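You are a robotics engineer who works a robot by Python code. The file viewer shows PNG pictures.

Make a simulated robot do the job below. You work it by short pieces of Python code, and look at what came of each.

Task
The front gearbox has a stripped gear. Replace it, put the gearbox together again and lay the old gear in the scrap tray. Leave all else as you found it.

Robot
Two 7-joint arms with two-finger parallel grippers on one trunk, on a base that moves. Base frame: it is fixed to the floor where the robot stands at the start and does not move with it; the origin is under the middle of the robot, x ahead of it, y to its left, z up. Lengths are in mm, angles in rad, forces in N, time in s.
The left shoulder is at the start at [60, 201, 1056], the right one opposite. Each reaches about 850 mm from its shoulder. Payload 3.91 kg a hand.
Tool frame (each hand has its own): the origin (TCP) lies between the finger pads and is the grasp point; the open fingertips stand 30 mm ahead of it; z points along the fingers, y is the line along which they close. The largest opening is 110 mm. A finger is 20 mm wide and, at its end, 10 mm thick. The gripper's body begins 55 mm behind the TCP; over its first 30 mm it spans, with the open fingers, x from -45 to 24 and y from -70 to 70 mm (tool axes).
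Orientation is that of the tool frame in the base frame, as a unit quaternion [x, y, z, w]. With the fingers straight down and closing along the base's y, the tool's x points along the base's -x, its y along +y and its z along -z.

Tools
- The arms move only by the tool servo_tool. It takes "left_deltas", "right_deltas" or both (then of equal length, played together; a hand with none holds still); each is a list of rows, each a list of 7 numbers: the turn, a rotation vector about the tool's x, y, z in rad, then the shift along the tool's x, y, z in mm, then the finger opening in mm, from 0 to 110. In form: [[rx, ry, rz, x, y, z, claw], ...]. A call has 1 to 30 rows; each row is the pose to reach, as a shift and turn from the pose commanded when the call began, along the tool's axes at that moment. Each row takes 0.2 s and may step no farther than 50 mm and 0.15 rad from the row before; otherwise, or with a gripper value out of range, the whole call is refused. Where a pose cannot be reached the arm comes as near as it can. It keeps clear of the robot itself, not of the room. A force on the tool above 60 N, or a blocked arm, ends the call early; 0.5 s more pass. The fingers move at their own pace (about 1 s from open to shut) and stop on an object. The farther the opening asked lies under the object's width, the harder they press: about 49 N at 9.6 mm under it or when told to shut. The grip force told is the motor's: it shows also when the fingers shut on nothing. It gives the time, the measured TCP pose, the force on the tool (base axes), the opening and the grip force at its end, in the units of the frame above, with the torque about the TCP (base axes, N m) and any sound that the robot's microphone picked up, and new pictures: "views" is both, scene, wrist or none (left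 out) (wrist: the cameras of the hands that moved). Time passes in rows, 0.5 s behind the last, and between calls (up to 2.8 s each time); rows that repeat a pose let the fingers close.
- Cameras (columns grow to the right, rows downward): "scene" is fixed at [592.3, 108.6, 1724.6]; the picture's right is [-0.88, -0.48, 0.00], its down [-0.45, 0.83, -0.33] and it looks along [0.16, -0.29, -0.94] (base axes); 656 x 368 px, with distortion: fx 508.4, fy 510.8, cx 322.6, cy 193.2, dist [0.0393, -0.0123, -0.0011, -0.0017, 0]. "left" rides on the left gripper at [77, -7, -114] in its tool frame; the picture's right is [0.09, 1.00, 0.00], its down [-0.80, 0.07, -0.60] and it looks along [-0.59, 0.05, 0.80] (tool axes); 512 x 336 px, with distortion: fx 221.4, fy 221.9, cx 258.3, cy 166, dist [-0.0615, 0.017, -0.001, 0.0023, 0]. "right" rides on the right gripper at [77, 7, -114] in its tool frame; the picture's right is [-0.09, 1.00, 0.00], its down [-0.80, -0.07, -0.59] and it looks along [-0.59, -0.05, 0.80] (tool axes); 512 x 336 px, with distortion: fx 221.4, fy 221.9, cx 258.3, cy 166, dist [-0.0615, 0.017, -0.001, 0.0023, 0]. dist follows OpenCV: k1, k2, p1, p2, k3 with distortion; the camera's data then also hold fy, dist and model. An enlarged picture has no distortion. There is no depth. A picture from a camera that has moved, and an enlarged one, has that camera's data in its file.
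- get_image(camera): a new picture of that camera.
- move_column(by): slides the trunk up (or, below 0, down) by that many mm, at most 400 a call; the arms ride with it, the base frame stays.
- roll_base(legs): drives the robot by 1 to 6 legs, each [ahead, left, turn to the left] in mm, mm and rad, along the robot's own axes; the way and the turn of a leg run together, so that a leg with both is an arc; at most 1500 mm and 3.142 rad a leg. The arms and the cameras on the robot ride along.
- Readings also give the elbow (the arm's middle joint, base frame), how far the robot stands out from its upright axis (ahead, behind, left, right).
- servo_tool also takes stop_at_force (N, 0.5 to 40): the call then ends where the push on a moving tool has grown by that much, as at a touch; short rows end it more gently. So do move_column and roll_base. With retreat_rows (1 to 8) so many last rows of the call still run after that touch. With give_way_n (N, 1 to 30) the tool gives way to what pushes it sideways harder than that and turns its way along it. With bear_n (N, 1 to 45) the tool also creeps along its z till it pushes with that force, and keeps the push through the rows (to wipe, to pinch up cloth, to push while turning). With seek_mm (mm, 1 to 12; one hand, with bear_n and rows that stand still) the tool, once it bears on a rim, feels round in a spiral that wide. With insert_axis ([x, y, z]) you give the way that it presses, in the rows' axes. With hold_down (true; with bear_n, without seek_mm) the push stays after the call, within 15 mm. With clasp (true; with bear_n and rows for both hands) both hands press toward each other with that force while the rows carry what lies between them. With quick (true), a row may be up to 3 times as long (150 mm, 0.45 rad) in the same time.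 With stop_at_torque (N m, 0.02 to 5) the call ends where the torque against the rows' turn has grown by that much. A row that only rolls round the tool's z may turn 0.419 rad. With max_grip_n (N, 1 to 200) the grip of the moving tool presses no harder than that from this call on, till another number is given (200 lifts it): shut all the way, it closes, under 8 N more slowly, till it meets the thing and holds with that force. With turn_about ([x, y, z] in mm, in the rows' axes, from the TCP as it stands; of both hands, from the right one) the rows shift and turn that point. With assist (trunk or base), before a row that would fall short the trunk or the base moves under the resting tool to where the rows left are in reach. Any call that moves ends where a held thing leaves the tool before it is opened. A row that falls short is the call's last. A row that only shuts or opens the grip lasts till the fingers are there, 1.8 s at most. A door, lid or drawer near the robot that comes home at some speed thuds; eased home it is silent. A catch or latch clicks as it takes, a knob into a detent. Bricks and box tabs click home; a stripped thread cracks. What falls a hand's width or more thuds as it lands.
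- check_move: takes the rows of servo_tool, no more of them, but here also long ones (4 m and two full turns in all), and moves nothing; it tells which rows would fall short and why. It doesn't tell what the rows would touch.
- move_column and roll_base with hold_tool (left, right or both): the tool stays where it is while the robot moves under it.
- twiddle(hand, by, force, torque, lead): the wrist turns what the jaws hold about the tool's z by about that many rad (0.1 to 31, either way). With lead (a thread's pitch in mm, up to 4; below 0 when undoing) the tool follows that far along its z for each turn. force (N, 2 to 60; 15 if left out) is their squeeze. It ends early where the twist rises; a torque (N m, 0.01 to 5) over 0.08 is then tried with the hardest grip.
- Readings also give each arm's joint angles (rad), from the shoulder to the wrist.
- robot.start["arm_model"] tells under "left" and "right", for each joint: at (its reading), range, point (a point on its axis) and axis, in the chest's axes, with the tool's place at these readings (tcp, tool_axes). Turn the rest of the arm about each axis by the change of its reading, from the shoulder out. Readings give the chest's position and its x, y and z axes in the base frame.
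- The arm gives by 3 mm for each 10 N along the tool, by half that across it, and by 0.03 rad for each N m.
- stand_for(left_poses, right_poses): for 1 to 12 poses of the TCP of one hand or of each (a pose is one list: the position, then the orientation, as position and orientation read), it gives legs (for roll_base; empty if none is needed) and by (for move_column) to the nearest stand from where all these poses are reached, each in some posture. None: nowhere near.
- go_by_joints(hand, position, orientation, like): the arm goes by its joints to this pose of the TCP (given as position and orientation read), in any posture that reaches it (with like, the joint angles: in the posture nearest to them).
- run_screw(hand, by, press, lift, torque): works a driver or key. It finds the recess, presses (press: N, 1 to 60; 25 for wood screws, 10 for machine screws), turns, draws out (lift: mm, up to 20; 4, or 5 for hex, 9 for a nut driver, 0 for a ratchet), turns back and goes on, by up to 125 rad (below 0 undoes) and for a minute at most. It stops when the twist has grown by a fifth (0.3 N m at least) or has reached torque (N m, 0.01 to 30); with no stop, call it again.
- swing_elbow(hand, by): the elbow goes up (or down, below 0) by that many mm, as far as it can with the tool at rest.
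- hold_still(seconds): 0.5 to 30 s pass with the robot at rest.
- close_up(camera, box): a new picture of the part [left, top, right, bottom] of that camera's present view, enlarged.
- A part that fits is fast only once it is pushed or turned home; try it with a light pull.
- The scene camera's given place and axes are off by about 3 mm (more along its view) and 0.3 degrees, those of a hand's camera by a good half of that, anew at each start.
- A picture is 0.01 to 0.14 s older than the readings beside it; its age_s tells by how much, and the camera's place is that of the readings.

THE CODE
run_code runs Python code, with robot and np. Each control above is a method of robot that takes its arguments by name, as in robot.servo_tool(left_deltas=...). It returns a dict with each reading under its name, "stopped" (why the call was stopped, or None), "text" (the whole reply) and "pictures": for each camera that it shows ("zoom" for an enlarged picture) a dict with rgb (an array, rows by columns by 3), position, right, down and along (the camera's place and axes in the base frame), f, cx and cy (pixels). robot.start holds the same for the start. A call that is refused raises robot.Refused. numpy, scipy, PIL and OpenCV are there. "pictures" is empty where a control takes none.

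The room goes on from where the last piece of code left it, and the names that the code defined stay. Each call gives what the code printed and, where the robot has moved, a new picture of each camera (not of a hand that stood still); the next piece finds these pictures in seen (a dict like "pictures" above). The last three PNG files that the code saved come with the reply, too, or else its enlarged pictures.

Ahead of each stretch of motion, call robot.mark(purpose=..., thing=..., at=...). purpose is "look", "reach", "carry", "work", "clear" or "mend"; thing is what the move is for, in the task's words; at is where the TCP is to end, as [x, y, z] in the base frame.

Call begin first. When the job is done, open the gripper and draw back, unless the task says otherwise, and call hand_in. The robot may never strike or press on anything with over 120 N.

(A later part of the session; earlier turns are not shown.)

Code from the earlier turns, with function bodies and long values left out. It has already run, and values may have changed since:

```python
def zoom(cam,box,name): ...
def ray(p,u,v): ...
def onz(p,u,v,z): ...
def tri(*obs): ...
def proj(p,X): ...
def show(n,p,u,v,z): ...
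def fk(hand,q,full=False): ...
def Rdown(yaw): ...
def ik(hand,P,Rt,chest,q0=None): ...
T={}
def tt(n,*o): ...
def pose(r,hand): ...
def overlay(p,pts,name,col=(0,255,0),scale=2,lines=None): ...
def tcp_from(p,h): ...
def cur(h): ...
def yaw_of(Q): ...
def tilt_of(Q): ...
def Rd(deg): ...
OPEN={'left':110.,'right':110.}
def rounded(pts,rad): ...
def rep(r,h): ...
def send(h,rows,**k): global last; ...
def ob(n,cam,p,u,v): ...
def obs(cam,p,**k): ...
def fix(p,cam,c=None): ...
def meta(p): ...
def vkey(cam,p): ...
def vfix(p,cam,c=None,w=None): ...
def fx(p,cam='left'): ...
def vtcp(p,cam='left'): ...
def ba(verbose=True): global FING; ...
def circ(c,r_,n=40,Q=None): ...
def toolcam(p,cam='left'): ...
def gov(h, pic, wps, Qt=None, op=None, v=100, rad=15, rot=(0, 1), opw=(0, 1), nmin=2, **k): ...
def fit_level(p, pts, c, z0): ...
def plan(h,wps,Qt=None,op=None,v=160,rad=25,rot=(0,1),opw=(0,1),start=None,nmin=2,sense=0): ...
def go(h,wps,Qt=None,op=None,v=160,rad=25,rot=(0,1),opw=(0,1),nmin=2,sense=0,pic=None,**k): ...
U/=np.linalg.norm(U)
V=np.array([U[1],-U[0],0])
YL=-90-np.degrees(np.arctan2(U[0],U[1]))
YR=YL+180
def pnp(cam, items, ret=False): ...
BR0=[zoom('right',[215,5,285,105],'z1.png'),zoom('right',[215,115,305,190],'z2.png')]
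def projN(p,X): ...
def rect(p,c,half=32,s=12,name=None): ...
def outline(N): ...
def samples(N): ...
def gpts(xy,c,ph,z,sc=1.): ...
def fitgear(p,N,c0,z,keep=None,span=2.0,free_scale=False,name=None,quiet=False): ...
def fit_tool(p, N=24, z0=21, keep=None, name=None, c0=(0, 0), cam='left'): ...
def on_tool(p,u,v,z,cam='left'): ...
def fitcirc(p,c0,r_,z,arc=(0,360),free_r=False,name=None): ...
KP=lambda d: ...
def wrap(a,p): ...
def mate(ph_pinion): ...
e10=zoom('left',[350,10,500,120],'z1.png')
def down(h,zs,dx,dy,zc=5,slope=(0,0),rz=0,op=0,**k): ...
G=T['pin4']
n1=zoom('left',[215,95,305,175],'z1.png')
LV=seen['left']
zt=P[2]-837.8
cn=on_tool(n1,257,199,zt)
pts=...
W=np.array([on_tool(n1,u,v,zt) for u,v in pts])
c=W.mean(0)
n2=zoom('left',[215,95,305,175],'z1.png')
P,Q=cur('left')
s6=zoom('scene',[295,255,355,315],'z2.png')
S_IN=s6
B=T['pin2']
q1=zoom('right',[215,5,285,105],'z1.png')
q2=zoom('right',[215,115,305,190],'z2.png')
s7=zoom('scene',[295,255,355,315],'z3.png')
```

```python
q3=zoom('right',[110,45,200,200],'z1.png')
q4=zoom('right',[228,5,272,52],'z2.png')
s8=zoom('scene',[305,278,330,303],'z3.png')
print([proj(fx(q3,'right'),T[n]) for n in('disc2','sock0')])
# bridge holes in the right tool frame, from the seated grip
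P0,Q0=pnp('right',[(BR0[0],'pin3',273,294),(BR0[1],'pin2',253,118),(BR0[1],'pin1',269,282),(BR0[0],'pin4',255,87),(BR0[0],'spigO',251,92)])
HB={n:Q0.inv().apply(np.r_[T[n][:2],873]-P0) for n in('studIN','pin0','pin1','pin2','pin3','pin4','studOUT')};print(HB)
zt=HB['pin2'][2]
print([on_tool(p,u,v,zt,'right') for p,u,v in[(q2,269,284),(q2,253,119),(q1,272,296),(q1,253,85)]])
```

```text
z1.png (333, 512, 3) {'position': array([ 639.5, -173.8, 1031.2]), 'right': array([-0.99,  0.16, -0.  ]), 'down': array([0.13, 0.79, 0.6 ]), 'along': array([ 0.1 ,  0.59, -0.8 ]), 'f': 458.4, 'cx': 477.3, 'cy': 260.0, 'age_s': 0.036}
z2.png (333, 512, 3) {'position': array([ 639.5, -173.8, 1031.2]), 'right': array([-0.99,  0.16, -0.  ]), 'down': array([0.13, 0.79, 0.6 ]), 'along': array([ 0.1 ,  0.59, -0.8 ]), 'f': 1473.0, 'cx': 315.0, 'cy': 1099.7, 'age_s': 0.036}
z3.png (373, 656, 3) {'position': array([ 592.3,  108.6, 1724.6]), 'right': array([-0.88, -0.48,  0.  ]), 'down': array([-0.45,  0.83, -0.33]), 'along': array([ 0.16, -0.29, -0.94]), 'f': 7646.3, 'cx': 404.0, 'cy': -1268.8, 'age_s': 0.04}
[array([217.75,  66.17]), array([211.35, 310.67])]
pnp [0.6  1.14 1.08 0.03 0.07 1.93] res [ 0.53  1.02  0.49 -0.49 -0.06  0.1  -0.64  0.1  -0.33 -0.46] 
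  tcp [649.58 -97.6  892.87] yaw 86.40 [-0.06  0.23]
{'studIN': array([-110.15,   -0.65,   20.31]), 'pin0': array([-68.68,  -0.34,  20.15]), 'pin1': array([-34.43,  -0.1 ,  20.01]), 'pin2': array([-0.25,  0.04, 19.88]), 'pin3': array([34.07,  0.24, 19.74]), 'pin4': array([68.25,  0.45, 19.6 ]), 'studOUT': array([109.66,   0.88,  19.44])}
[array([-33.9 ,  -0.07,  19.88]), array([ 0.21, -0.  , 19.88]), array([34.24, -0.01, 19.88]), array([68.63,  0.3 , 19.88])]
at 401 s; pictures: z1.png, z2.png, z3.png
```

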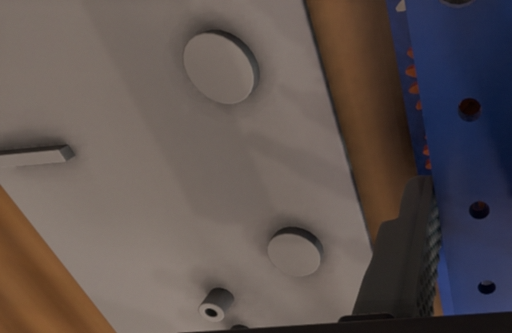

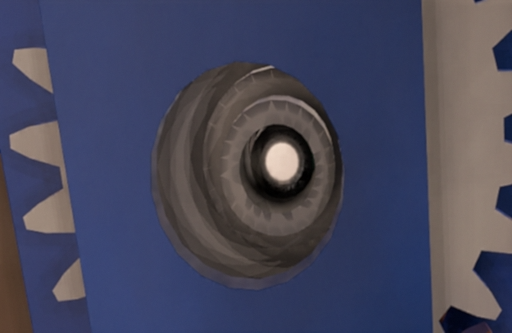

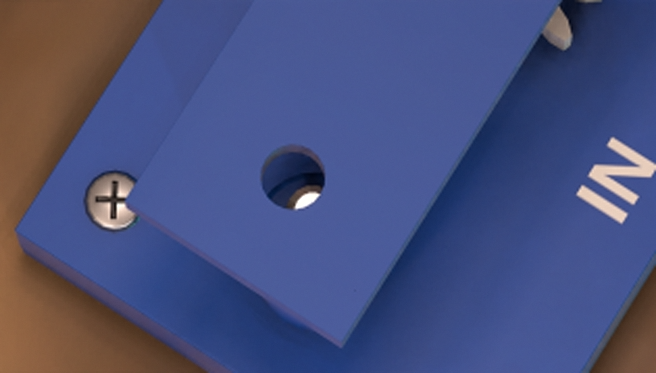

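```python
T['disc1']=onz(fx(e10),103,263,832.9);print(T['disc1'])
P,Q=pnp('right',[(q4,'pin4',282,160),(q4,'spigO',274,167),(q3,'disc2',218,68),(q3,'sock0',211,313),(q3,T['disc1'].tolist(),293,254)])
HT={'in':np.array([-109.7,-0.25,20.3]),'bigin':np.array([-68.3,-0.15,20.15]),'bigout':np.array([68.6,0.2,19.6]),'out':np.array([110.1,0.35,19.45])}
print('big OUT hole in tool',fitcirc(toolcam(q4,'right'),(68.6,0.2),7.5,19.6,free_r=True))
for k,n in(('in','studIN'),('bigin','pin0'),('bigout','pin4'),('out','studOUT')):
    W=P+Q.apply(HT[k]);d=T[n]-W;print(k,W,'need along %.2f across %.2f'%(d@U,d@V))
sc=fx(s8,'scene');zb_=(P+Q.apply(HT['in']))[2]
hole=onz(sc,293.5,177,zb_);stud=onz(fx(S_IN,'scene'),274.5,230.5,885.5);d=stud-hole;print('scene IN: need along %.2f across %.2f'%(d@U,d@V),hole,stud)
hole=onz(fx(s7,'scene'),351,84,zb_);sp=onz(fx(S_IN,'scene'),357,107.5,872);d=sp-hole;print('scene bigIN: need along %.2f across %.2f'%(d@U,d@V))
print('hole dia',np.linalg.norm(onz(sc,261,177,zb_)-onz(sc,326,177,zb_)))
```

```text
[760.7  -49.37 832.9 ]
pnp [-0.1  -0.69 -0.15 -0.1   0.83  0.59] res [-1.04  0.18  1.   -0.41 -0.1  -0.02  0.46 -1.82 -0.22  2.21] 
  tcp [651.77 -98.19 917.12] yaw 85.89 [0.   0.04]
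big OUT hole in tool [68.42  0.05  7.48]
in [659.88  11.23 896.9 ] need along 0.95 across -2.83
bigin [656.81 -30.06 897.02] need along 0.88 across -2.68
bigout [ 646.65 -166.58  897.47] need along 0.85 across -1.89
out [ 643.52 -207.97  897.59] need along 0.93 across -1.81
scene IN: need along 0.63 across -2.68 [659.54  11.55 896.9 ] [656.91  12.36 885.5 ]
scene bigIN: need along 0.51 across -2.56
hole dia 7.059414467422047
at 401 s; pictures: none, as the robot has not moved
```

```python
r=down('right',[1.5,3.5],-0.75,2.26,zc=2.5,rz=-0.0042)
q4=zoom('right',[228,5,272,52],'z1.png')
s8=zoom('scene',[305,278,330,303],'z2.png')
q3=zoom('right',[110,45,200,200],'z3.png')
```

```text
right t 401.4 stop None F [0.3, 0.1, -0.4] T [0.02, -0.03, 0.0] open 27.3 grip 32.9
   > right joints allow a turn about the tool's z of: [4.712, -2.967]
   tcp [648.11 -95.58 913.58] yaw 86.31 tilt [-0.13  0.01] read [648.4, -96.1, 913.1]
z1.png (333, 512, 3) {'position': array([ 636.7, -171.9, 1027.6]), 'right': array([-0.99,  0.15,  0.  ]), 'down': array([0.12, 0.79, 0.59]), 'along': array([ 0.09,  0.59, -0.8 ]), 'f': 1473.0, 'cx': 315.0, 'cy': 1099.7, 'age_s': 0.037}
z2.png (373, 656, 3) {'position': array([ 592.3,  108.6, 1724.6]), 'right': array([-0.88, -0.48,  0.  ]), 'down': array([-0.45,  0.83, -0.33]), 'along': array([ 0.16, -0.29, -0.94]), 'f': 7646.3, 'cx': 404.0, 'cy': -1268.8, 'age_s': 0.041}
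z3.png (333, 512, 3) {'position': array([ 636.7, -171.9, 1027.6]), 'right': array([-0.99,  0.15,  0.  ]), 'down': array([0.12, 0.79, 0.59]), 'along': array([ 0.09,  0.59, -0.8 ]), 'f': 458.4, 'cx': 477.3, 'cy': 260.0, 'age_s': 0.037}
at 401 s; pictures: scene, right, z1.png, z2.png, z3.png
```

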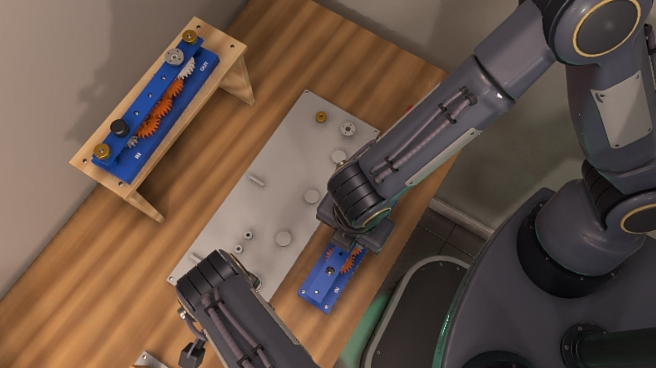

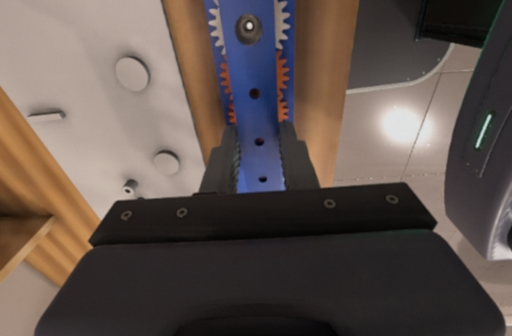

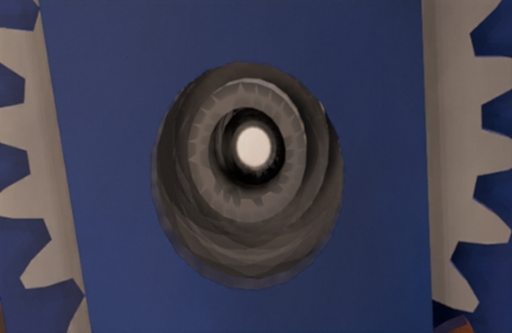

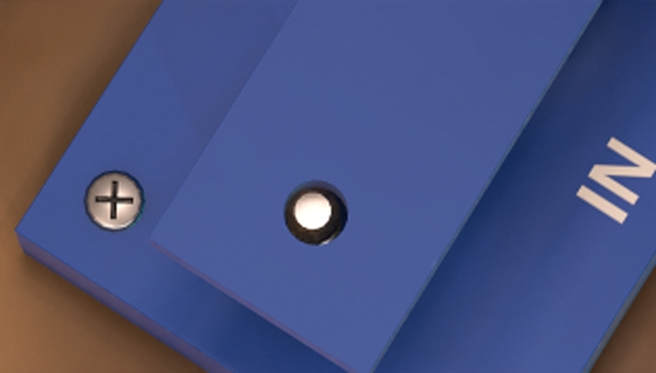

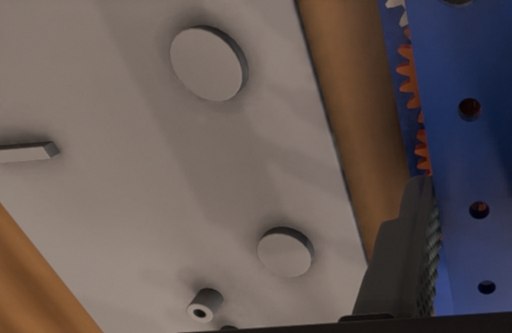

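```python
HT['bigout']=np.array([68.45,0.08,19.6]);HT['out']=np.array([109.9,0.15,19.45])
P,Q=pnp('right',[(q4,'pin4',253,146),(q4,'spigO',247,152),(q3,'disc2',206,65),(q3,'sock0',199,313.5),(q3,T['disc1'].tolist(),283,254.5)])
for k,n in(('in','studIN'),('bigout','pin4'),('out','studOUT')):
    W=P+Q.apply(HT[k]);d=T[n]-W;print(k,W,'need along %.2f across %.2f'%(d@U,d@V))
sc=fx(s8,'scene');zb_=(P+Q.apply(HT['in']))[2]
hole=onz(sc,316,213,zb_);stud=onz(sc,313,210.5,885.5);d=stud-hole;print('scene IN: need along %.2f across %.2f'%(d@U,d@V),hole,stud)
```

```text
pnp [ 1.   -0.9   0.67 -0.57  0.9   1.78] res [ 0.1   0.3  -0.26 -0.32 -0.56 -0.83  1.05 -1.17 -0.15  2.18] 
  tcp [649.11 -96.48 914.25] yaw 86.41 [-0.18 -0.03]
in [656.16  12.98 893.87] need along -0.53 across 1.00
bigout [ 644.68 -164.8   894.7 ] need along -0.79 across 0.19
out [ 642.02 -206.16  894.87] need along -0.76 across -0.18
scene IN: need along -0.98 across 1.14 [655.76  13.43 893.87] [656.83  12.37 885.5 ]
at 401 s; pictures: none, as the robot has not moved
```

```python
robot.mark(purpose='work',thing='bridge',at=[B[0],B[1],892])
r=down('right',[1,2,3,4,5.5,7.5,10,12.5,14.5,16,17.5,19,20.5,22,23.5,25],0.75,-0.45,zc=1.5,rz=0.0045,stop_at_force=10)
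q1=zoom('right',[215,5,285,105],'z1.png');q2=zoom('right',[215,115,305,190],'z2.png')
s7=zoom('scene',[295,255,355,315],'z3.png')
```

```text
right t 405.0 stop None F [-3.2, -2.3, 9.0] T [0.16, 0.12, -0.09] open 27.3 grip 32.7
   > right joints allow a turn about the tool's z of: [4.712, -2.967]
   tcp [648.76 -97.56 893.32] yaw 86.17 tilt [-0.09  0.33] read [650.0, -96.6, 892.1]
z1.png (333, 512, 3) {'position': array([ 637.1, -174.5, 1006.9]), 'right': array([-0.99,  0.15,  0.  ]), 'down': array([0.12, 0.79, 0.6 ]), 'along': array([ 0.09,  0.59, -0.8 ]), 'f': 705.6, 'cx': 284.2, 'cy': 527.3, 'age_s': 0.044}
z2.png (333, 512, 3) {'position': array([ 637.1, -174.5, 1006.9]), 'right': array([-0.99,  0.15,  0.  ]), 'down': array([0.12, 0.79, 0.6 ]), 'along': array([ 0.09,  0.59, -0.8 ]), 'f': 979.1, 'cx': 248.7, 'cy': 226.1, 'age_s': 0.044}
z3.png (373, 656, 3) {'position': array([ 592.3,  108.6, 1724.6]), 'right': array([-0.88, -0.48,  0.  ]), 'down': array([-0.45,  0.83, -0.33]), 'along': array([ 0.16, -0.29, -0.94]), 'f': 3179.8, 'cx': 312.6, 'cy': -384.5, 'age_s': 0.048}
at 405 s; pictures: scene, right, z1.png, z2.png, z3.png
```

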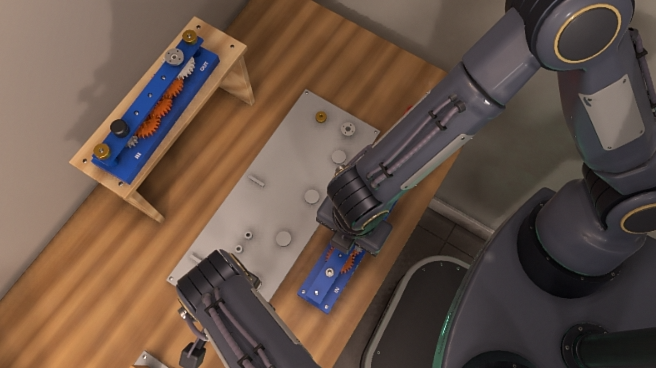

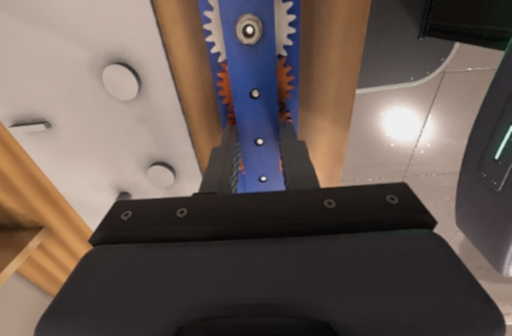

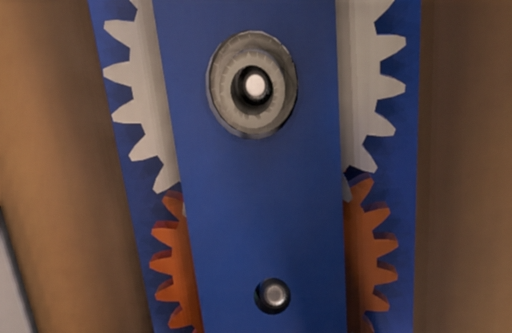

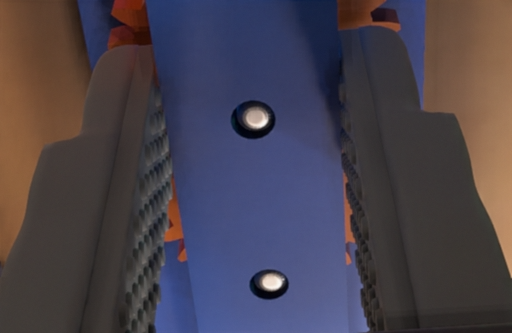

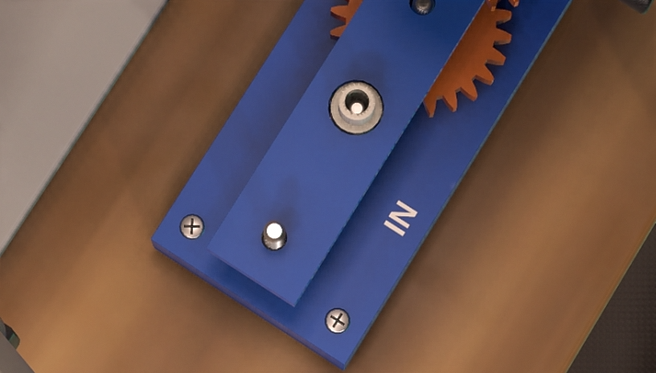

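```python
robot.mark(purpose='clear',thing='bridge',at=[B[0],B[1],935])
r=send('right',[[0,0,0,0,0,-2.5,0],[0,0,0,0,0,-2.5,40]])
robot.mark(purpose='reach',thing='OUT nut',at=[815.2,-296.2,859])
P,Q=cur('right')
r=go('right',[[P[0],P[1],940],[815.2,-296.2,925],[815.2,-296.2,862]],YR,33,rad=22,v=180,opw=(0.3,0.8))
n3=zoom('right',[215,95,305,175],'z1.png');RV2=seen['right']
s6=zoom('scene',[295,245,385,315],'z2.png');s7=zoom('scene',[325,175,415,245],'z3.png')
```

```text
right t 405.9 stop None F [-0.2, -0.5, 0.4] T [0.0, 0.0, 0.04] open 40.5 grip 0.1
   > right joints allow a turn about the tool's z of: [4.712, -2.967]
   tcp [650.3  -98.06 891.61] yaw 86.11 tilt [-0.02  0.09] read [648.7, -97.1, 890.2]
right t 409.1 stop None F [0.1, -0.9, -1.2] T [-0.02, 0.0, 0.01] open 33.3 grip 0.1
   > right joints allow a turn about the tool's z of: [5.061, -2.094]
   tcp [ 813.52 -297.34  861.13] yaw 86.26 tilt [ 0.09 -0.07] read [814.3, -297.1, 860.5]
z1.png (333, 512, 3) {'position': array([ 801.6, -373.5,  975.2]), 'right': array([-0.99,  0.15, -0.  ]), 'down': array([0.12, 0.8 , 0.59]), 'along': array([ 0.09,  0.59, -0.8 ]), 'f': 916.2, 'cx': 249.2, 'cy': 295.3, 'age_s': 0.035}
z2.png (373, 656, 3) {'position': array([ 592.3,  108.6, 1724.6]), 'right': array([-0.88, -0.48,  0.  ]), 'down': array([-0.45,  0.83, -0.33]), 'along': array([ 0.16, -0.29, -0.94]), 'f': 2725.0, 'cx': 234.6, 'cy': -276.2, 'age_s': 0.039}
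z3.png (373, 656, 3) {'position': array([ 592.3,  108.6, 1724.6]), 'right': array([-0.88, -0.48,  0.  ]), 'down': array([-0.45,  0.83, -0.33]), 'along': array([ 0.16, -0.29, -0.94]), 'f': 2721.7, 'cx': 74.1, 'cy': 96.7, 'age_s': 0.039}
at 409 s; pictures: scene, right, z1.png, z2.png, z3.png
```

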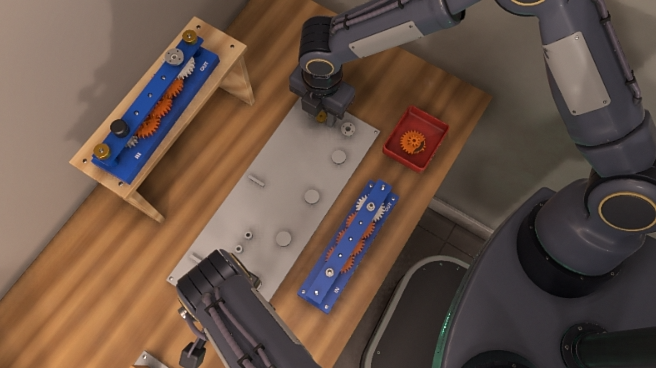

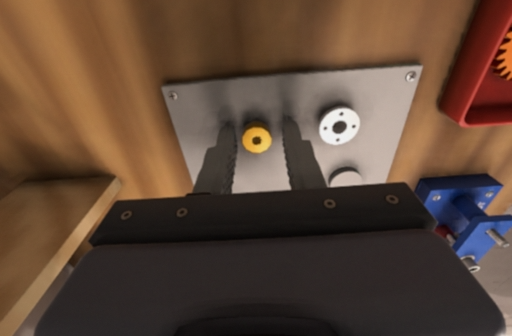

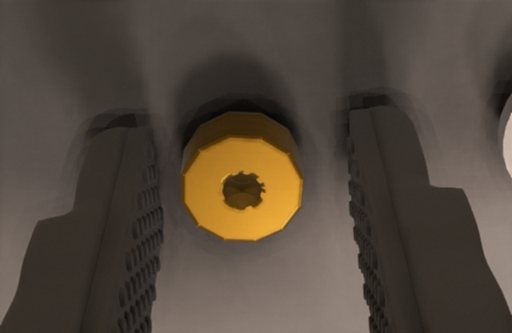

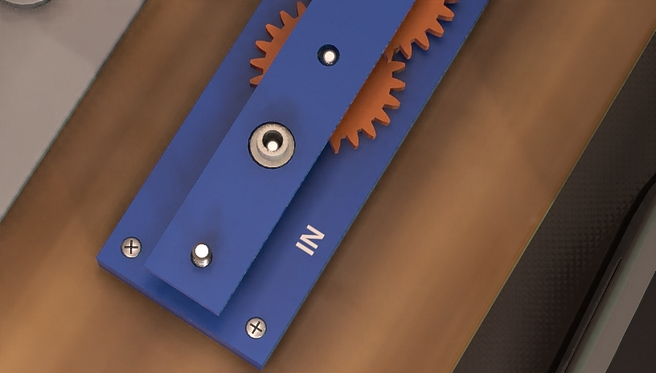

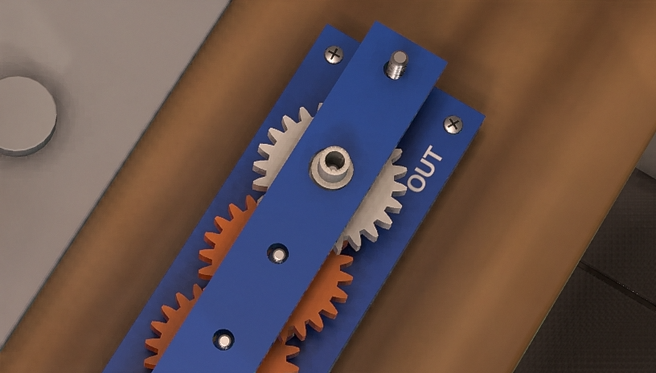

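```python
pts=[(228,137),(258,138),(289,153),(303,179),(300,207),(283,230),(256,241),(225,239),(199,226),(184,203),(183,174),(199,151)]
zt=23.3;W=np.array([on_tool(n3,u,v,zt,'right') for u,v in pts]);c=W.mean(0);print(c,np.linalg.norm(W-c,axis=1).mean())
r=send('right',[[0,0,0,c[0],c[1],zt-21.5,o] for o in (29,24,0)],max_grip_n=20)
n4=zoom('right',[215,95,305,175],'z1.png')
S=T['studIN']
robot.mark(purpose='carry',thing='IN nut',at=[S[0],S[1],910])
r=go('left',[[S[0]+10,S[1]+10,945],[S[0],S[1],925]],YL,rad=25,v=140)
n5=zoom('left',[215,85,305,165],'z2.png');n6=zoom('left',[222,145,292,197],'z3.png')
```

```text
[-0.79 -1.98 23.3 ] 10.583273104058275
right t 410.3 stop None F [0.7, -0.2, -0.7] T [-0.03, 0.0, 0.03] open 20.0 grip 13.4
   > right joints allow a turn about the tool's z of: [5.061, -2.094]
   tcp [ 816.07 -297.05  860.19] yaw 85.75 tilt [-0.22 -0.12] read [815.9, -295.4, 859.5]
z1.png (333, 512, 3) {'position': array([ 804.1, -373. ,  974.4]), 'right': array([-0.99,  0.16,  0.  ]), 'down': array([0.13, 0.79, 0.59]), 'along': array([ 0.09,  0.59, -0.81]), 'f': 916.2, 'cx': 249.2, 'cy': 295.3, 'age_s': 0.021}
left t 412.0 stop None F [-0.3, 0.2, 0.0] T [0.01, -0.02, -0.02] open 19.6 grip 18.6
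   > left joints allow a turn about the tool's z of: [2.443, -5.411]
   tcp [658.72  14.66 926.68] yaw -93.85 tilt [0.09 0.02] read [657.5, 13.9, 925.2]
z2.png (333, 512, 3) {'position': array([ 657. ,   91.8, 1040.7]), 'right': array([1.  , 0.02, 0.  ]), 'down': array([ 0.02, -0.8 ,  0.59]), 'along': array([ 0.01, -0.59, -0.8 ]), 'f': 913.3, 'cx': 249.2, 'cy': 336.7, 'age_s': 0.029}
z3.png (333, 512, 3) {'position': array([ 657. ,   91.8, 1040.7]), 'right': array([1.  , 0.02, 0.  ]), 'down': array([ 0.02, -0.8 ,  0.59]), 'along': array([ 0.01, -0.59, -0.8 ]), 'f': 1413.6, 'cx': 264.5, 'cy': 134.1, 'age_s': 0.029}
at 412 s; pictures: scene, right, left, z1.png, z2.png, z3.png
```

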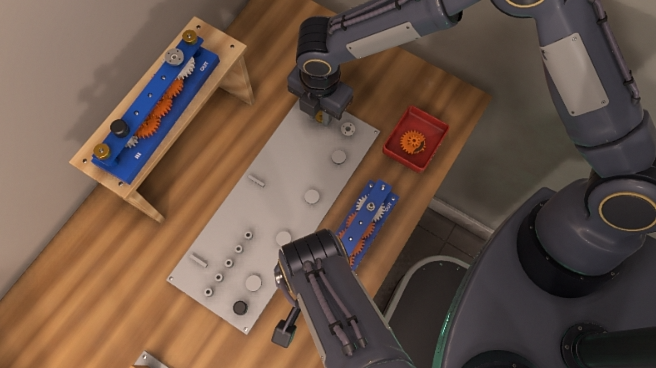

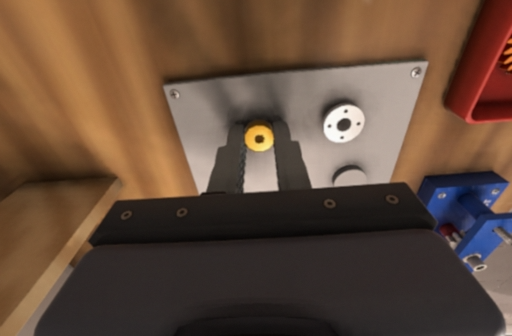

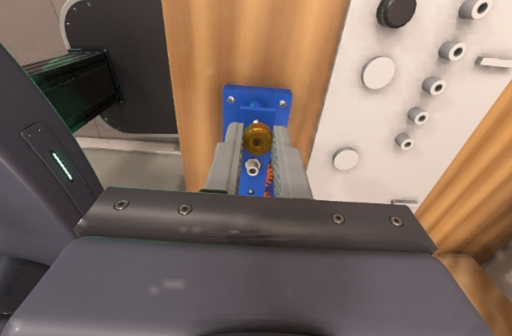

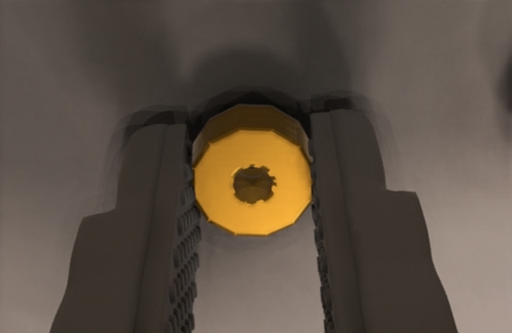

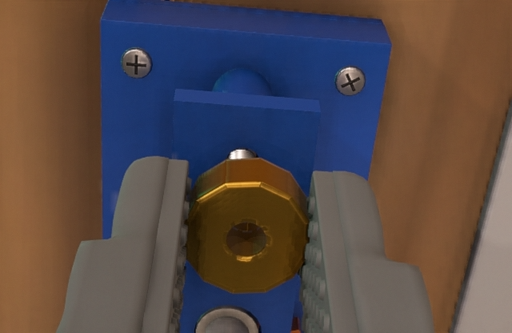

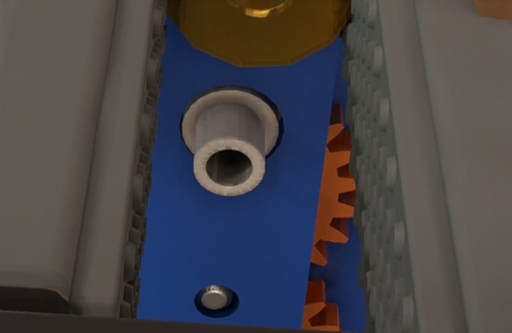

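```python
P,Q=pnp('left',[(n5,'scrINn',136,64),(n5,'scrINf',350,81),(n6,'spig',229,167),(n6,'pin1',215,299)])
ds=Q.inv().apply(T['studIN']-P);print('stud in tool',ds)
cn=on_tool(n5,247,239.5,20.3);print('nut',cn,on_tool(n2,247,198.5,20.3))
d=ds-cn;zb=ds[2]-32.2;print(d,zb)
r=down('left',[3,zb-2,zb,zb+1.5,zb+3,zb+4.5,zb+6,zb+7.5,zb+9,zb+10.5,zb+12],d[0],d[1],zc=3,stop_at_force=6)
n7=zoom('left',[215,85,305,165],'z1.png')
```

```text
pnp [-0.89 -0.88 -1.23  1.   -2.09 -3.53] res [ 0.68  0.09  0.77  0.32 -0.76  0.63 -0.54 -1.01] 
  tcp [657.83  13.78 925.45] yaw -94.06 [0.21 0.08]
stud in tool [-1.51 -0.75 39.95]
nut [ 0.36  0.22 20.3 ] [ 0.21  0.24 20.3 ]
[-1.87 -0.96 19.65] 7.754762744733988
left t 414.6 stop stopped in row 11 (left hand): the force on the tool changed by as much as was asked; the commanded pose now lies on the row's line, as far along as the tool got F [0.4, 2.4, -2.2] T [0.0, -0.03, 0.02] open 19.6 grip 19.0
   > left joints allow a turn about the tool's z of: [2.443, -5.411]
   > stopped in row 11 (left hand): the force on the tool changed by as much as was asked; the commanded pose now lies on the row's line, as far along as the tool got
   tcp [657.47  11.28 907.13] yaw -93.98 tilt [ 0.2  -0.02] read [656.6, 10.5, 909.0]
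z1.png (333, 512, 3) {'position': array([ 655.7,   88.5, 1021.1]), 'right': array([1.  , 0.02, 0.  ]), 'down': array([ 0.01, -0.8 ,  0.59]), 'along': array([ 0.01, -0.59, -0.8 ]), 'f': 913.3, 'cx': 249.2, 'cy': 336.7, 'age_s': 0.025}
at 415 s; pictures: scene, left, z1.png
```

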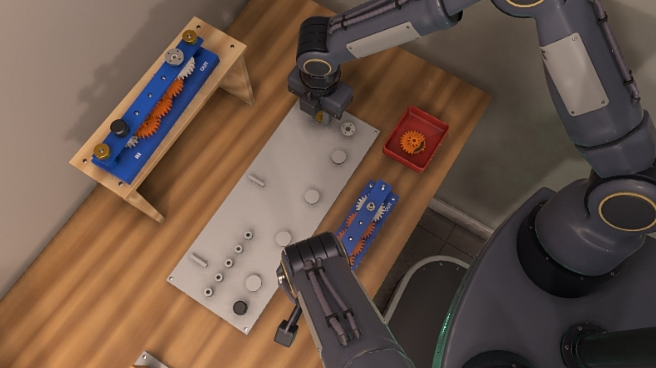

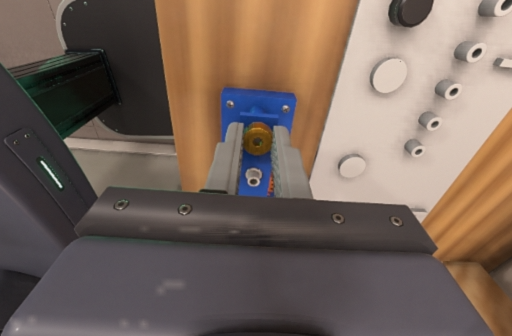

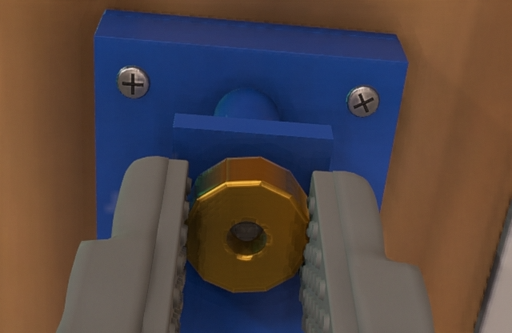

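```python
robot.mark(purpose='work',thing='IN nut',at=[S[0],S[1],905])
r=robot.twiddle(hand='left',by=31,force=15,torque=0.3,lead=1.0);last=r;rep(r,'left');OPEN['left']=r['left_opening']
P,Q=cur('left');print(P,yaw_of(Q),tilt_of(Q),r['left_joint angles'],r['left_position'])
n7=zoom('left',[215,95,305,175],'z1.png')
```

```text
left t 481.9 stop None F [-1.0, 0.9, 0.6] T [0.03, -0.02, 0.01] open 31.9 grip 0.0
   > fingers rolled: 20.944
   > strokes: 8
[658.37  13.07 905.87] 144.71766692927815 [-0.69  0.23] [0.192, 0.63, 0.579, 2.016, -0.867, 0.932, -2.777] [656.8, 11.7, 906.2]
z1.png (333, 512, 3) {'position': array([ 726.4,  -26.3, 1018.9]), 'right': array([-0.5 , -0.86,  0.  ]), 'down': array([-0.69,  0.4 ,  0.6 ]), 'along': array([-0.52,  0.3 , -0.8 ]), 'f': 916.2, 'cx': 249.2, 'cy': 295.3, 'age_s': 0.02}
at 482 s; pictures: scene, left, z1.png
```

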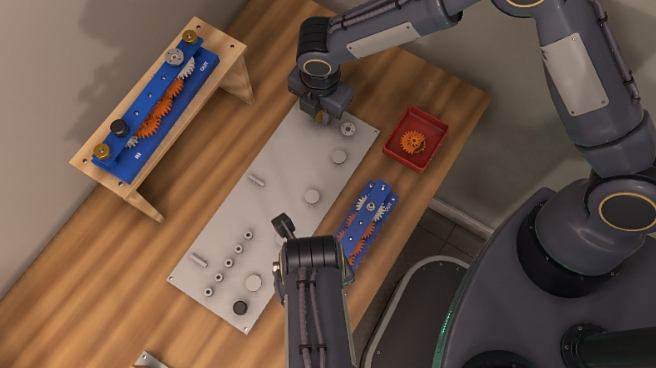

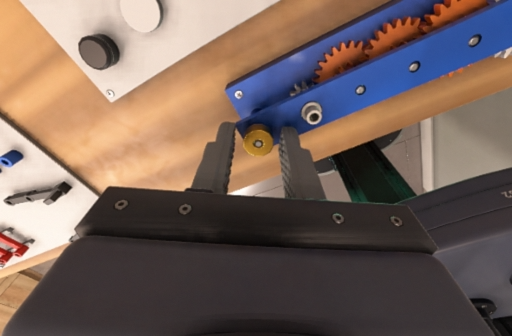

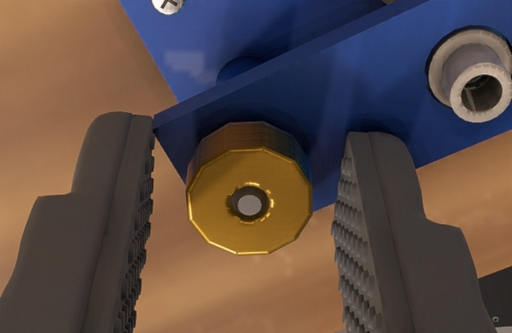

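```python
r=robot.twiddle(hand='left',by=12,force=15,torque=0.3,lead=1.0);last=r;rep(r,'left');OPEN['left']=r['left_opening']
P,Q=cur('left');print(P,yaw_of(Q),tilt_of(Q),r['left_joint angles'],r['left_position'])
n7=zoom('left',[215,95,305,175],'z1.png')
```

```text
left t 526.8 stop the twist at the wrist rose to the torque asked for F [-0.7, -0.5, -0.1] T [0.01, 0.01, 0.03] open 31.7 grip 0.1
   > fingers rolled: 4.992
   > strokes: 5
   > stopped: the twist at the wrist rose to the torque asked for
[657.68  12.43 905.86] -146.08170074274054 [-0.38  0.41] [0.002, 0.574, 0.342, 2.021, -0.733, 0.841, -1.674] [656.0, 12.4, 905.8]
z1.png (333, 512, 3) {'position': array([ 718.5,   60.1, 1019.8]), 'right': array([ 0.63, -0.78, -0.01]), 'down': array([-0.62, -0.51,  0.6 ]), 'along': array([-0.47, -0.37, -0.8 ]), 'f': 916.2, 'cx': 249.2, 'cy': 295.3, 'age_s': 0.02}
at 527 s; pictures: scene, left, z1.png
```

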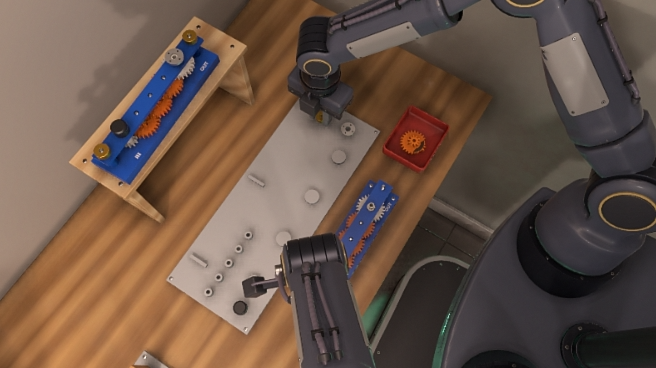

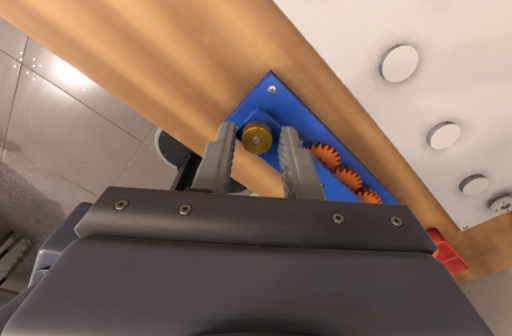

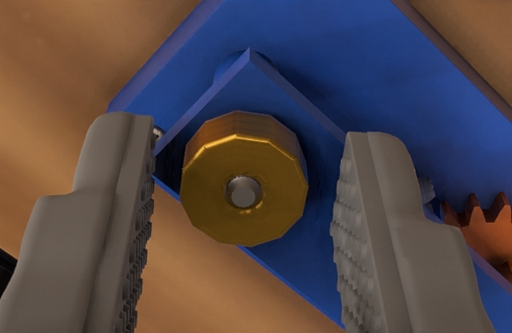

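```python
robot.mark(purpose='reach',thing='input knob',at=[764.2,93,858])
P,Q=cur('left')
r=go('left',[[P[0],P[1],938],[764.2,93,915],[764.2,93,861]],YL,36,rad=20,rot=(0.15,0.8),opw=(0.2,0.7))
k1=zoom('left',[215,95,305,175],'z1.png');LV2=seen['left']
S=T['studOUT']
robot.mark(purpose='carry',thing='OUT nut',at=[S[0],S[1],910])
P,Q=cur('right')
r=go('right',[[P[0],P[1],935],[S[0],S[1],948],[S[0],S[1],926]],YR,rad=[35,14],v=170)
n5=zoom('right',[215,85,305,165],'z2.png');n6=zoom('right',[225,145,295,197],'z3.png')
```

```text
left t 529.8 stop None F [-1.0, -0.3, -0.7] T [-0.01, 0.01, -0.01] open 35.8 grip 0.0
   > left joints allow a turn about the tool's z of: [2.094, -5.411]
   tcp [764.07  94.33 859.96] yaw -93.62 tilt [-0.24  0.1 ] read [762.3, 92.9, 859.3]
z1.png (333, 512, 3) {'position': array([762.7, 171.3, 974.1]), 'right': array([ 1.  ,  0.02, -0.  ]), 'down': array([ 0.02, -0.8 ,  0.59]), 'along': array([ 0.01, -0.59, -0.81]), 'f': 916.2, 'cx': 249.2, 'cy': 295.3, 'age_s': 0.039}
right t 532.5 stop None F [0.1, 0.1, -0.1] T [0.0, -0.01, 0.02] open 19.4 grip 18.5
   > right joints allow a turn about the tool's z of: [5.236, -2.793]
   tcp [ 642.36 -205.55  923.24] yaw 85.84 tilt [0.04 0.02] read [642.9, -204.9, 923.4]
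z2.png (333, 512, 3) {'position': array([ 630. , -281.8, 1037.2]), 'right': array([-0.99,  0.16, -0.  ]), 'down': array([0.13, 0.79, 0.6 ]), 'along': array([ 0.1 ,  0.59, -0.8 ]), 'f': 913.3, 'cx': 249.2, 'cy': 336.7, 'age_s': 0.039}
z3.png (333, 512, 3) {'position': array([ 630. , -281.8, 1037.2]), 'right': array([-0.99,  0.16, -0.  ]), 'down': array([0.13, 0.79, 0.6 ]), 'along': array([ 0.1 ,  0.59, -0.8 ]), 'f': 1416.0, 'cx': 245.3, 'cy': 134.4, 'age_s': 0.039}
at 532 s; pictures: scene, right, left, z1.png, z2.png, z3.png
```

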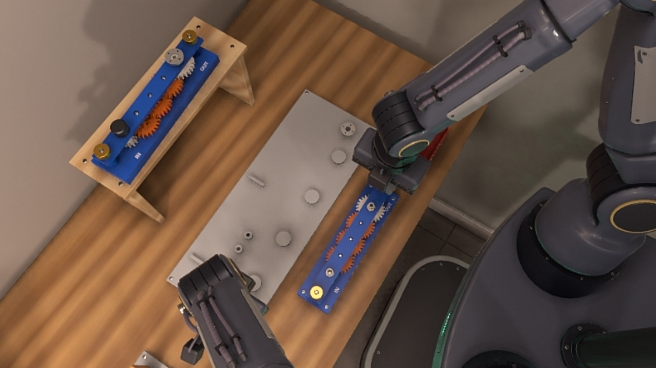

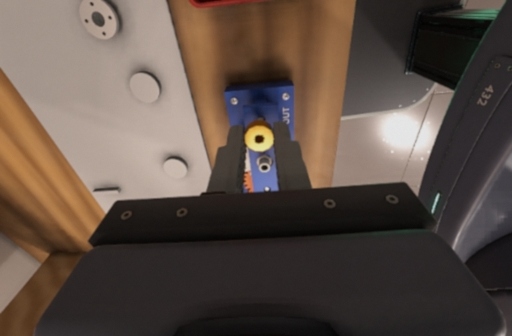

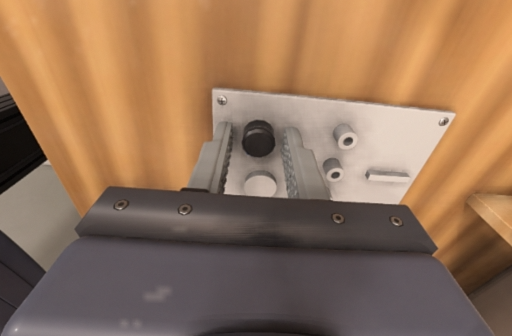

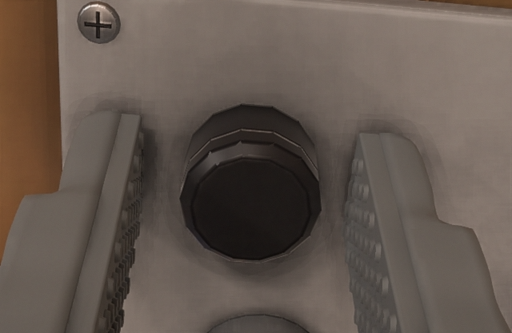

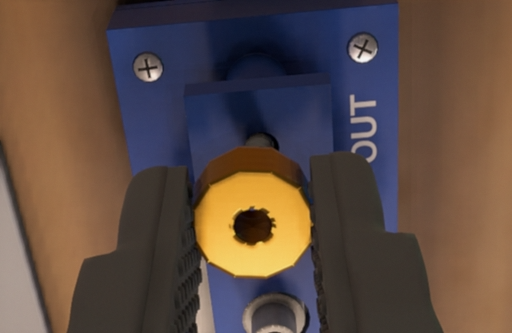

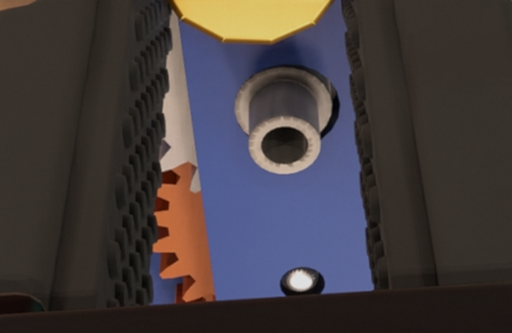

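```python
P,Q=pnp('right',[(n5,'scrOUTf',148,68),(n5,'scrOUTn',362,48),(n6,'spigO',285,145),(n6,'pin3',301,280)])
ds=Q.inv().apply(T['studOUT']-P);print('stud in tool',ds)
cn=on_tool(n5,253,225,21.7,'right');print('nut',cn)
d=ds-cn;zb=ds[2]-33.6;print(d,zb)
assert np.abs(d[:2]).max()<3 and zb>3
r=down('right',[zb-3,zb-1.5,zb,zb+1.5,zb+3,zb+4.5,zb+6,zb+7.5,zb+9,zb+10.5,zb+12],d[0],d[1],zc=zb-3,stop_at_force=6)
n7=zoom('right',[215,85,305,165],'z1.png')
```

```text
pnp [ 0.89  0.35  0.52  0.09  1.92 -2.37] res [ 0.28  0.48  1.26 -0.33 -1.07  0.13 -0.28 -0.19] 
  tcp [ 643.26 -205.19  923.76] yaw 85.71 [-0.07  0.03]
stud in tool [ 1.84  1.29 38.75]
nut [ 1.46  0.07 21.7 ]
[ 0.38  1.22 17.05] 5.146468135726273
right t 534.9 stop stopped in row 10 (right hand): the force on the tool changed by as much as was asked; the commanded pose now lies on the row's line, as far along as the tool got F [2.3, -1.8, -0.9] T [-0.04, -0.07, 0.02] open 19.4 grip 18.7
   > right joints allow a turn about the tool's z of: [5.236, -2.793]
   > stopped in row 10 (right hand): the force on the tool changed by as much as was asked; the commanded pose now lies on the row's line, as far along as the tool got
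   tcp [ 641.6  -204.68  911.87] yaw 85.83 tilt [0.3  0.01] read [640.3, -207.5, 911.0]
z1.png (333, 512, 3) {'position': array([ 628.7, -280.9, 1025.8]), 'right': array([-0.99,  0.16, -0.01]), 'down': array([0.12, 0.79, 0.6 ]), 'along': array([ 0.1 ,  0.59, -0.8 ]), 'f': 913.3, 'cx': 249.2, 'cy': 336.7, 'age_s': 0.047}
at 535 s; pictures: scene, right, z1.png
```

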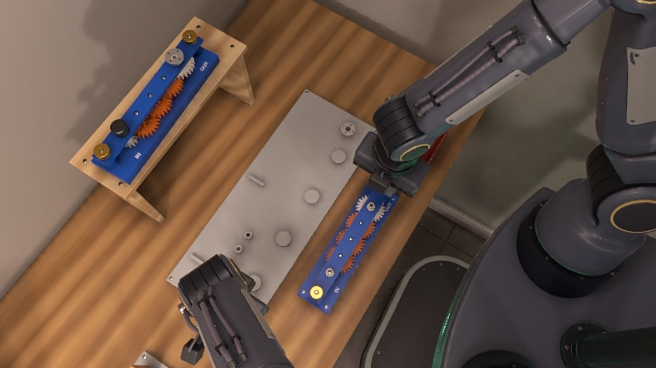

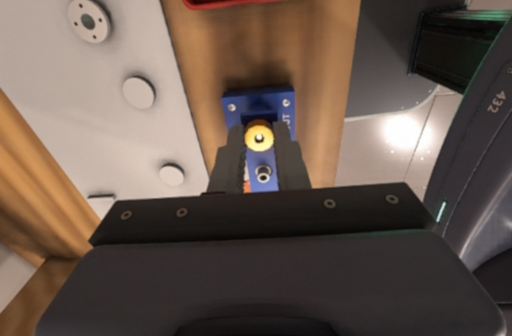

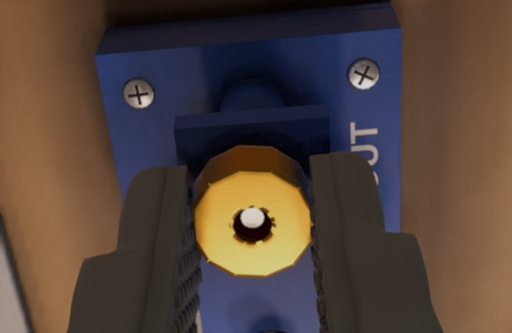

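```python
robot.mark(purpose='work',thing='OUT nut',at=[S[0],S[1],906])
r=send('right',[[0,0,0,0,0,0,29],[0,0,0,1.6,-0.4,1.5,29]])
n7=zoom('right',[215,85,305,165],'z2.png')
r=robot.twiddle(hand='right',by=31,force=15,torque=0.3,lead=1.0);last=r;rep(r,'right');OPEN['right']=r['right_opening']
P,Q=cur('right');print(P,yaw_of(Q),tilt_of(Q),r['right_joint angles'],r['right_position'],r['right_elbow'])
n7=zoom('right',[215,95,305,175],'z1.png')
```

```text
right t 536.2 stop None F [-0.2, 0.6, 0.1] T [-0.02, -0.02, 0.0] open 28.8 grip 0.0
   > right joints allow a turn about the tool's z of: [5.236, -2.793]
   tcp [ 638.6  -207.84  909.39] yaw 85.84 tilt [0.26 0.03] read [640.1, -207.4, 909.5]
z2.png (333, 512, 3) {'position': array([ 625.8, -284.1, 1023.3]), 'right': array([-0.99,  0.16, -0.  ]), 'down': array([0.13, 0.79, 0.6 ]), 'along': array([ 0.1 ,  0.59, -0.8 ]), 'f': 913.3, 'cx': 249.2, 'cy': 336.7, 'age_s': 0.049}
right t 596.7 stop None F [-0.7, -0.2, 0.5] T [0.04, -0.01, -0.03] open 31.9 grip 0.1
   > fingers rolled: 20.595
   > strokes: 7
[ 640.41 -207.4   909.44] 164.88628050503587 [ 0.05 -0.22] [-1.241, 1.03, -1.215, 2.051, 0.813, 0.869, 3.016] [639.3, -206.4, 907.4] [419.3, -113.9, 1312.4]
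z1.png (333, 512, 3) {'position': array([ 712.8, -233.5, 1023.6]), 'right': array([-0.34, -0.94,  0.  ]), 'down': array([-0.76,  0.28,  0.59]), 'along': array([-0.56,  0.2 , -0.81]), 'f': 916.2, 'cx': 249.2, 'cy': 295.3, 'age_s': 0.045}
at 597 s; pictures: scene, right, z2.png, z1.png
```

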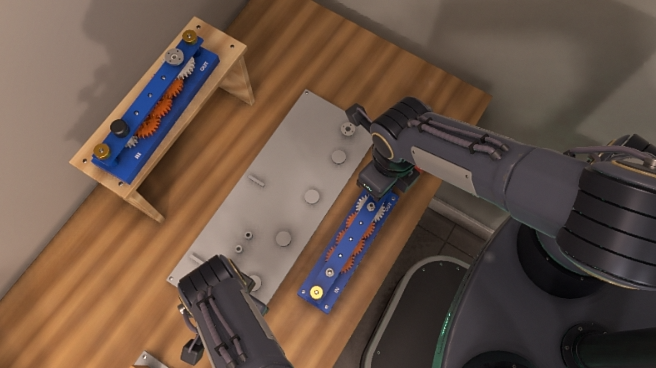

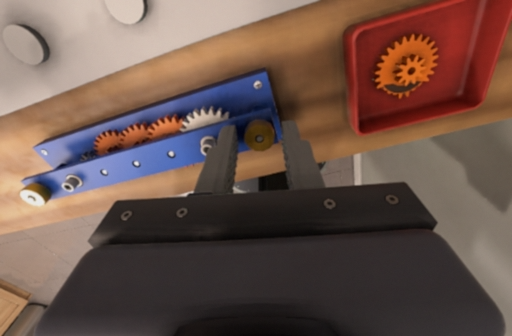

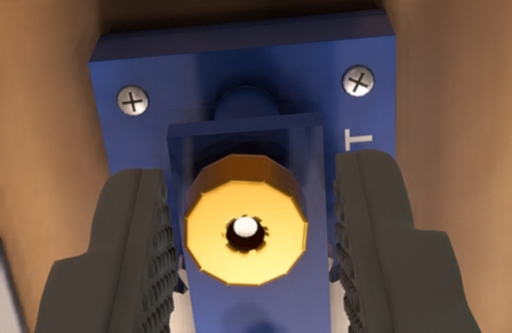

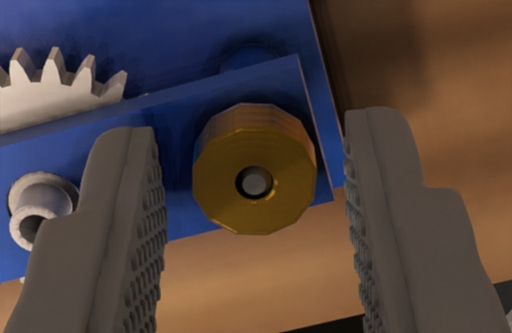

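```python
r=robot.twiddle(hand='right',by=12,force=15,torque=0.3,lead=1.0);last=r;rep(r,'right');OPEN['right']=r['right_opening']
P,Q=cur('right');print(P,yaw_of(Q),tilt_of(Q),r['right_joint angles'],r['right_position'],r['right_elbow'])
n7=zoom('right',[215,95,305,175],'z1.png')
```

```text
right t 642.4 stop the twist at the wrist rose to the torque asked for F [0.0, -0.5, 0.9] T [-0.01, 0.03, -0.03] open 31.7 grip 0.0
   > fingers rolled: 5.253
   > strokes: 5
   > stopped: the twist at the wrist rose to the torque asked for
[ 640.88 -206.49  908.58] -143.39184349463952 [-0.34 -0.27] [-1.131, 0.862, -1.018, 2.042, 0.548, 0.749, 2.335] [642.9, -207.8, 907.5] [431.0, -168.2, 1341.6]
z1.png (333, 512, 3) {'position': array([ 707.3, -165.5, 1022. ]), 'right': array([ 0.52, -0.85,  0.  ]), 'down': array([-0.68, -0.42,  0.6 ]), 'along': array([-0.51, -0.32, -0.8 ]), 'f': 916.2, 'cx': 249.2, 'cy': 295.3, 'age_s': 0.033}
at 642 s; pictures: scene, right, z1.png
```

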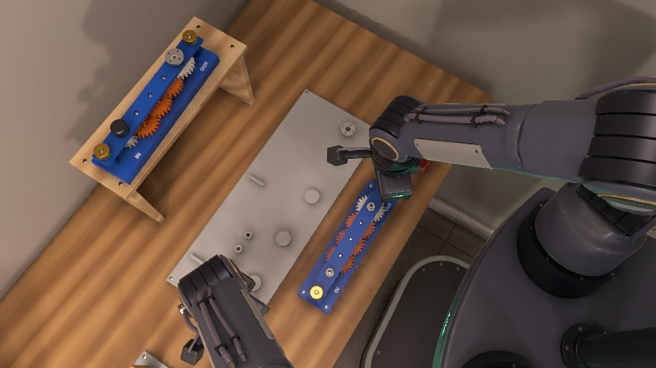

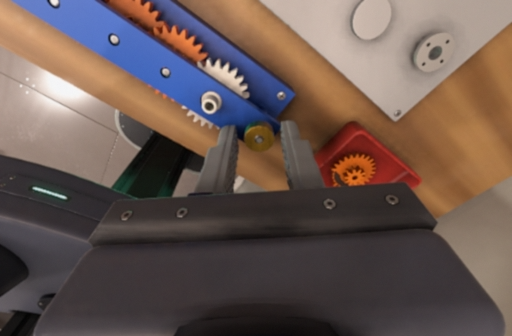

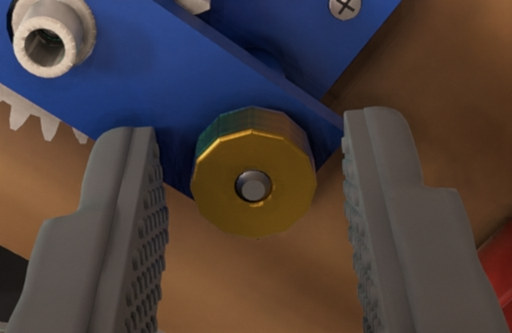

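```python
robot.mark(purpose='reach',thing='output flange',at=[755.5,-297,858])
P,Q=cur('right')
rows=plan('right',[[P[0],P[1],940],[755.5,-297,915],[755.5,-297,861]],YL,40,rad=20,rot=(0.15,0.8),opw=(0.2,0.7))
print(robot.check_move(right_deltas=rows.tolist())['text'])
r=send('right',rows);print(r['right_joint angles'],r['right_elbow'])
f1=zoom('right',[215,95,305,175],'z1.png')
```

```text
every row is in reach
right t 645.4 stop None F [-0.3, -0.1, 0.6] T [0.03, 0.0, -0.01] open 39.7 grip 0.0
   > right joints allow a turn about the tool's z of: [2.094, -5.411]
   tcp [ 756.43 -296.27  860.07] yaw -94.03 tilt [0.12 0.23] read [757.4, -297.0, 860.1]
[-0.541, 0.908, -0.728, 1.689, 0.314, 0.723, 1.433] [549.9, -255.3, 1297.8]
z1.png (333, 512, 3) {'position': array([ 768.3, -220.5,  974.4]), 'right': array([ 0.99, -0.16,  0.  ]), 'down': array([-0.13, -0.8 ,  0.59]), 'along': array([-0.09, -0.58, -0.81]), 'f': 916.2, 'cx': 249.2, 'cy': 295.3, 'age_s': 0.038}
at 645 s; pictures: scene, right, z1.png
```

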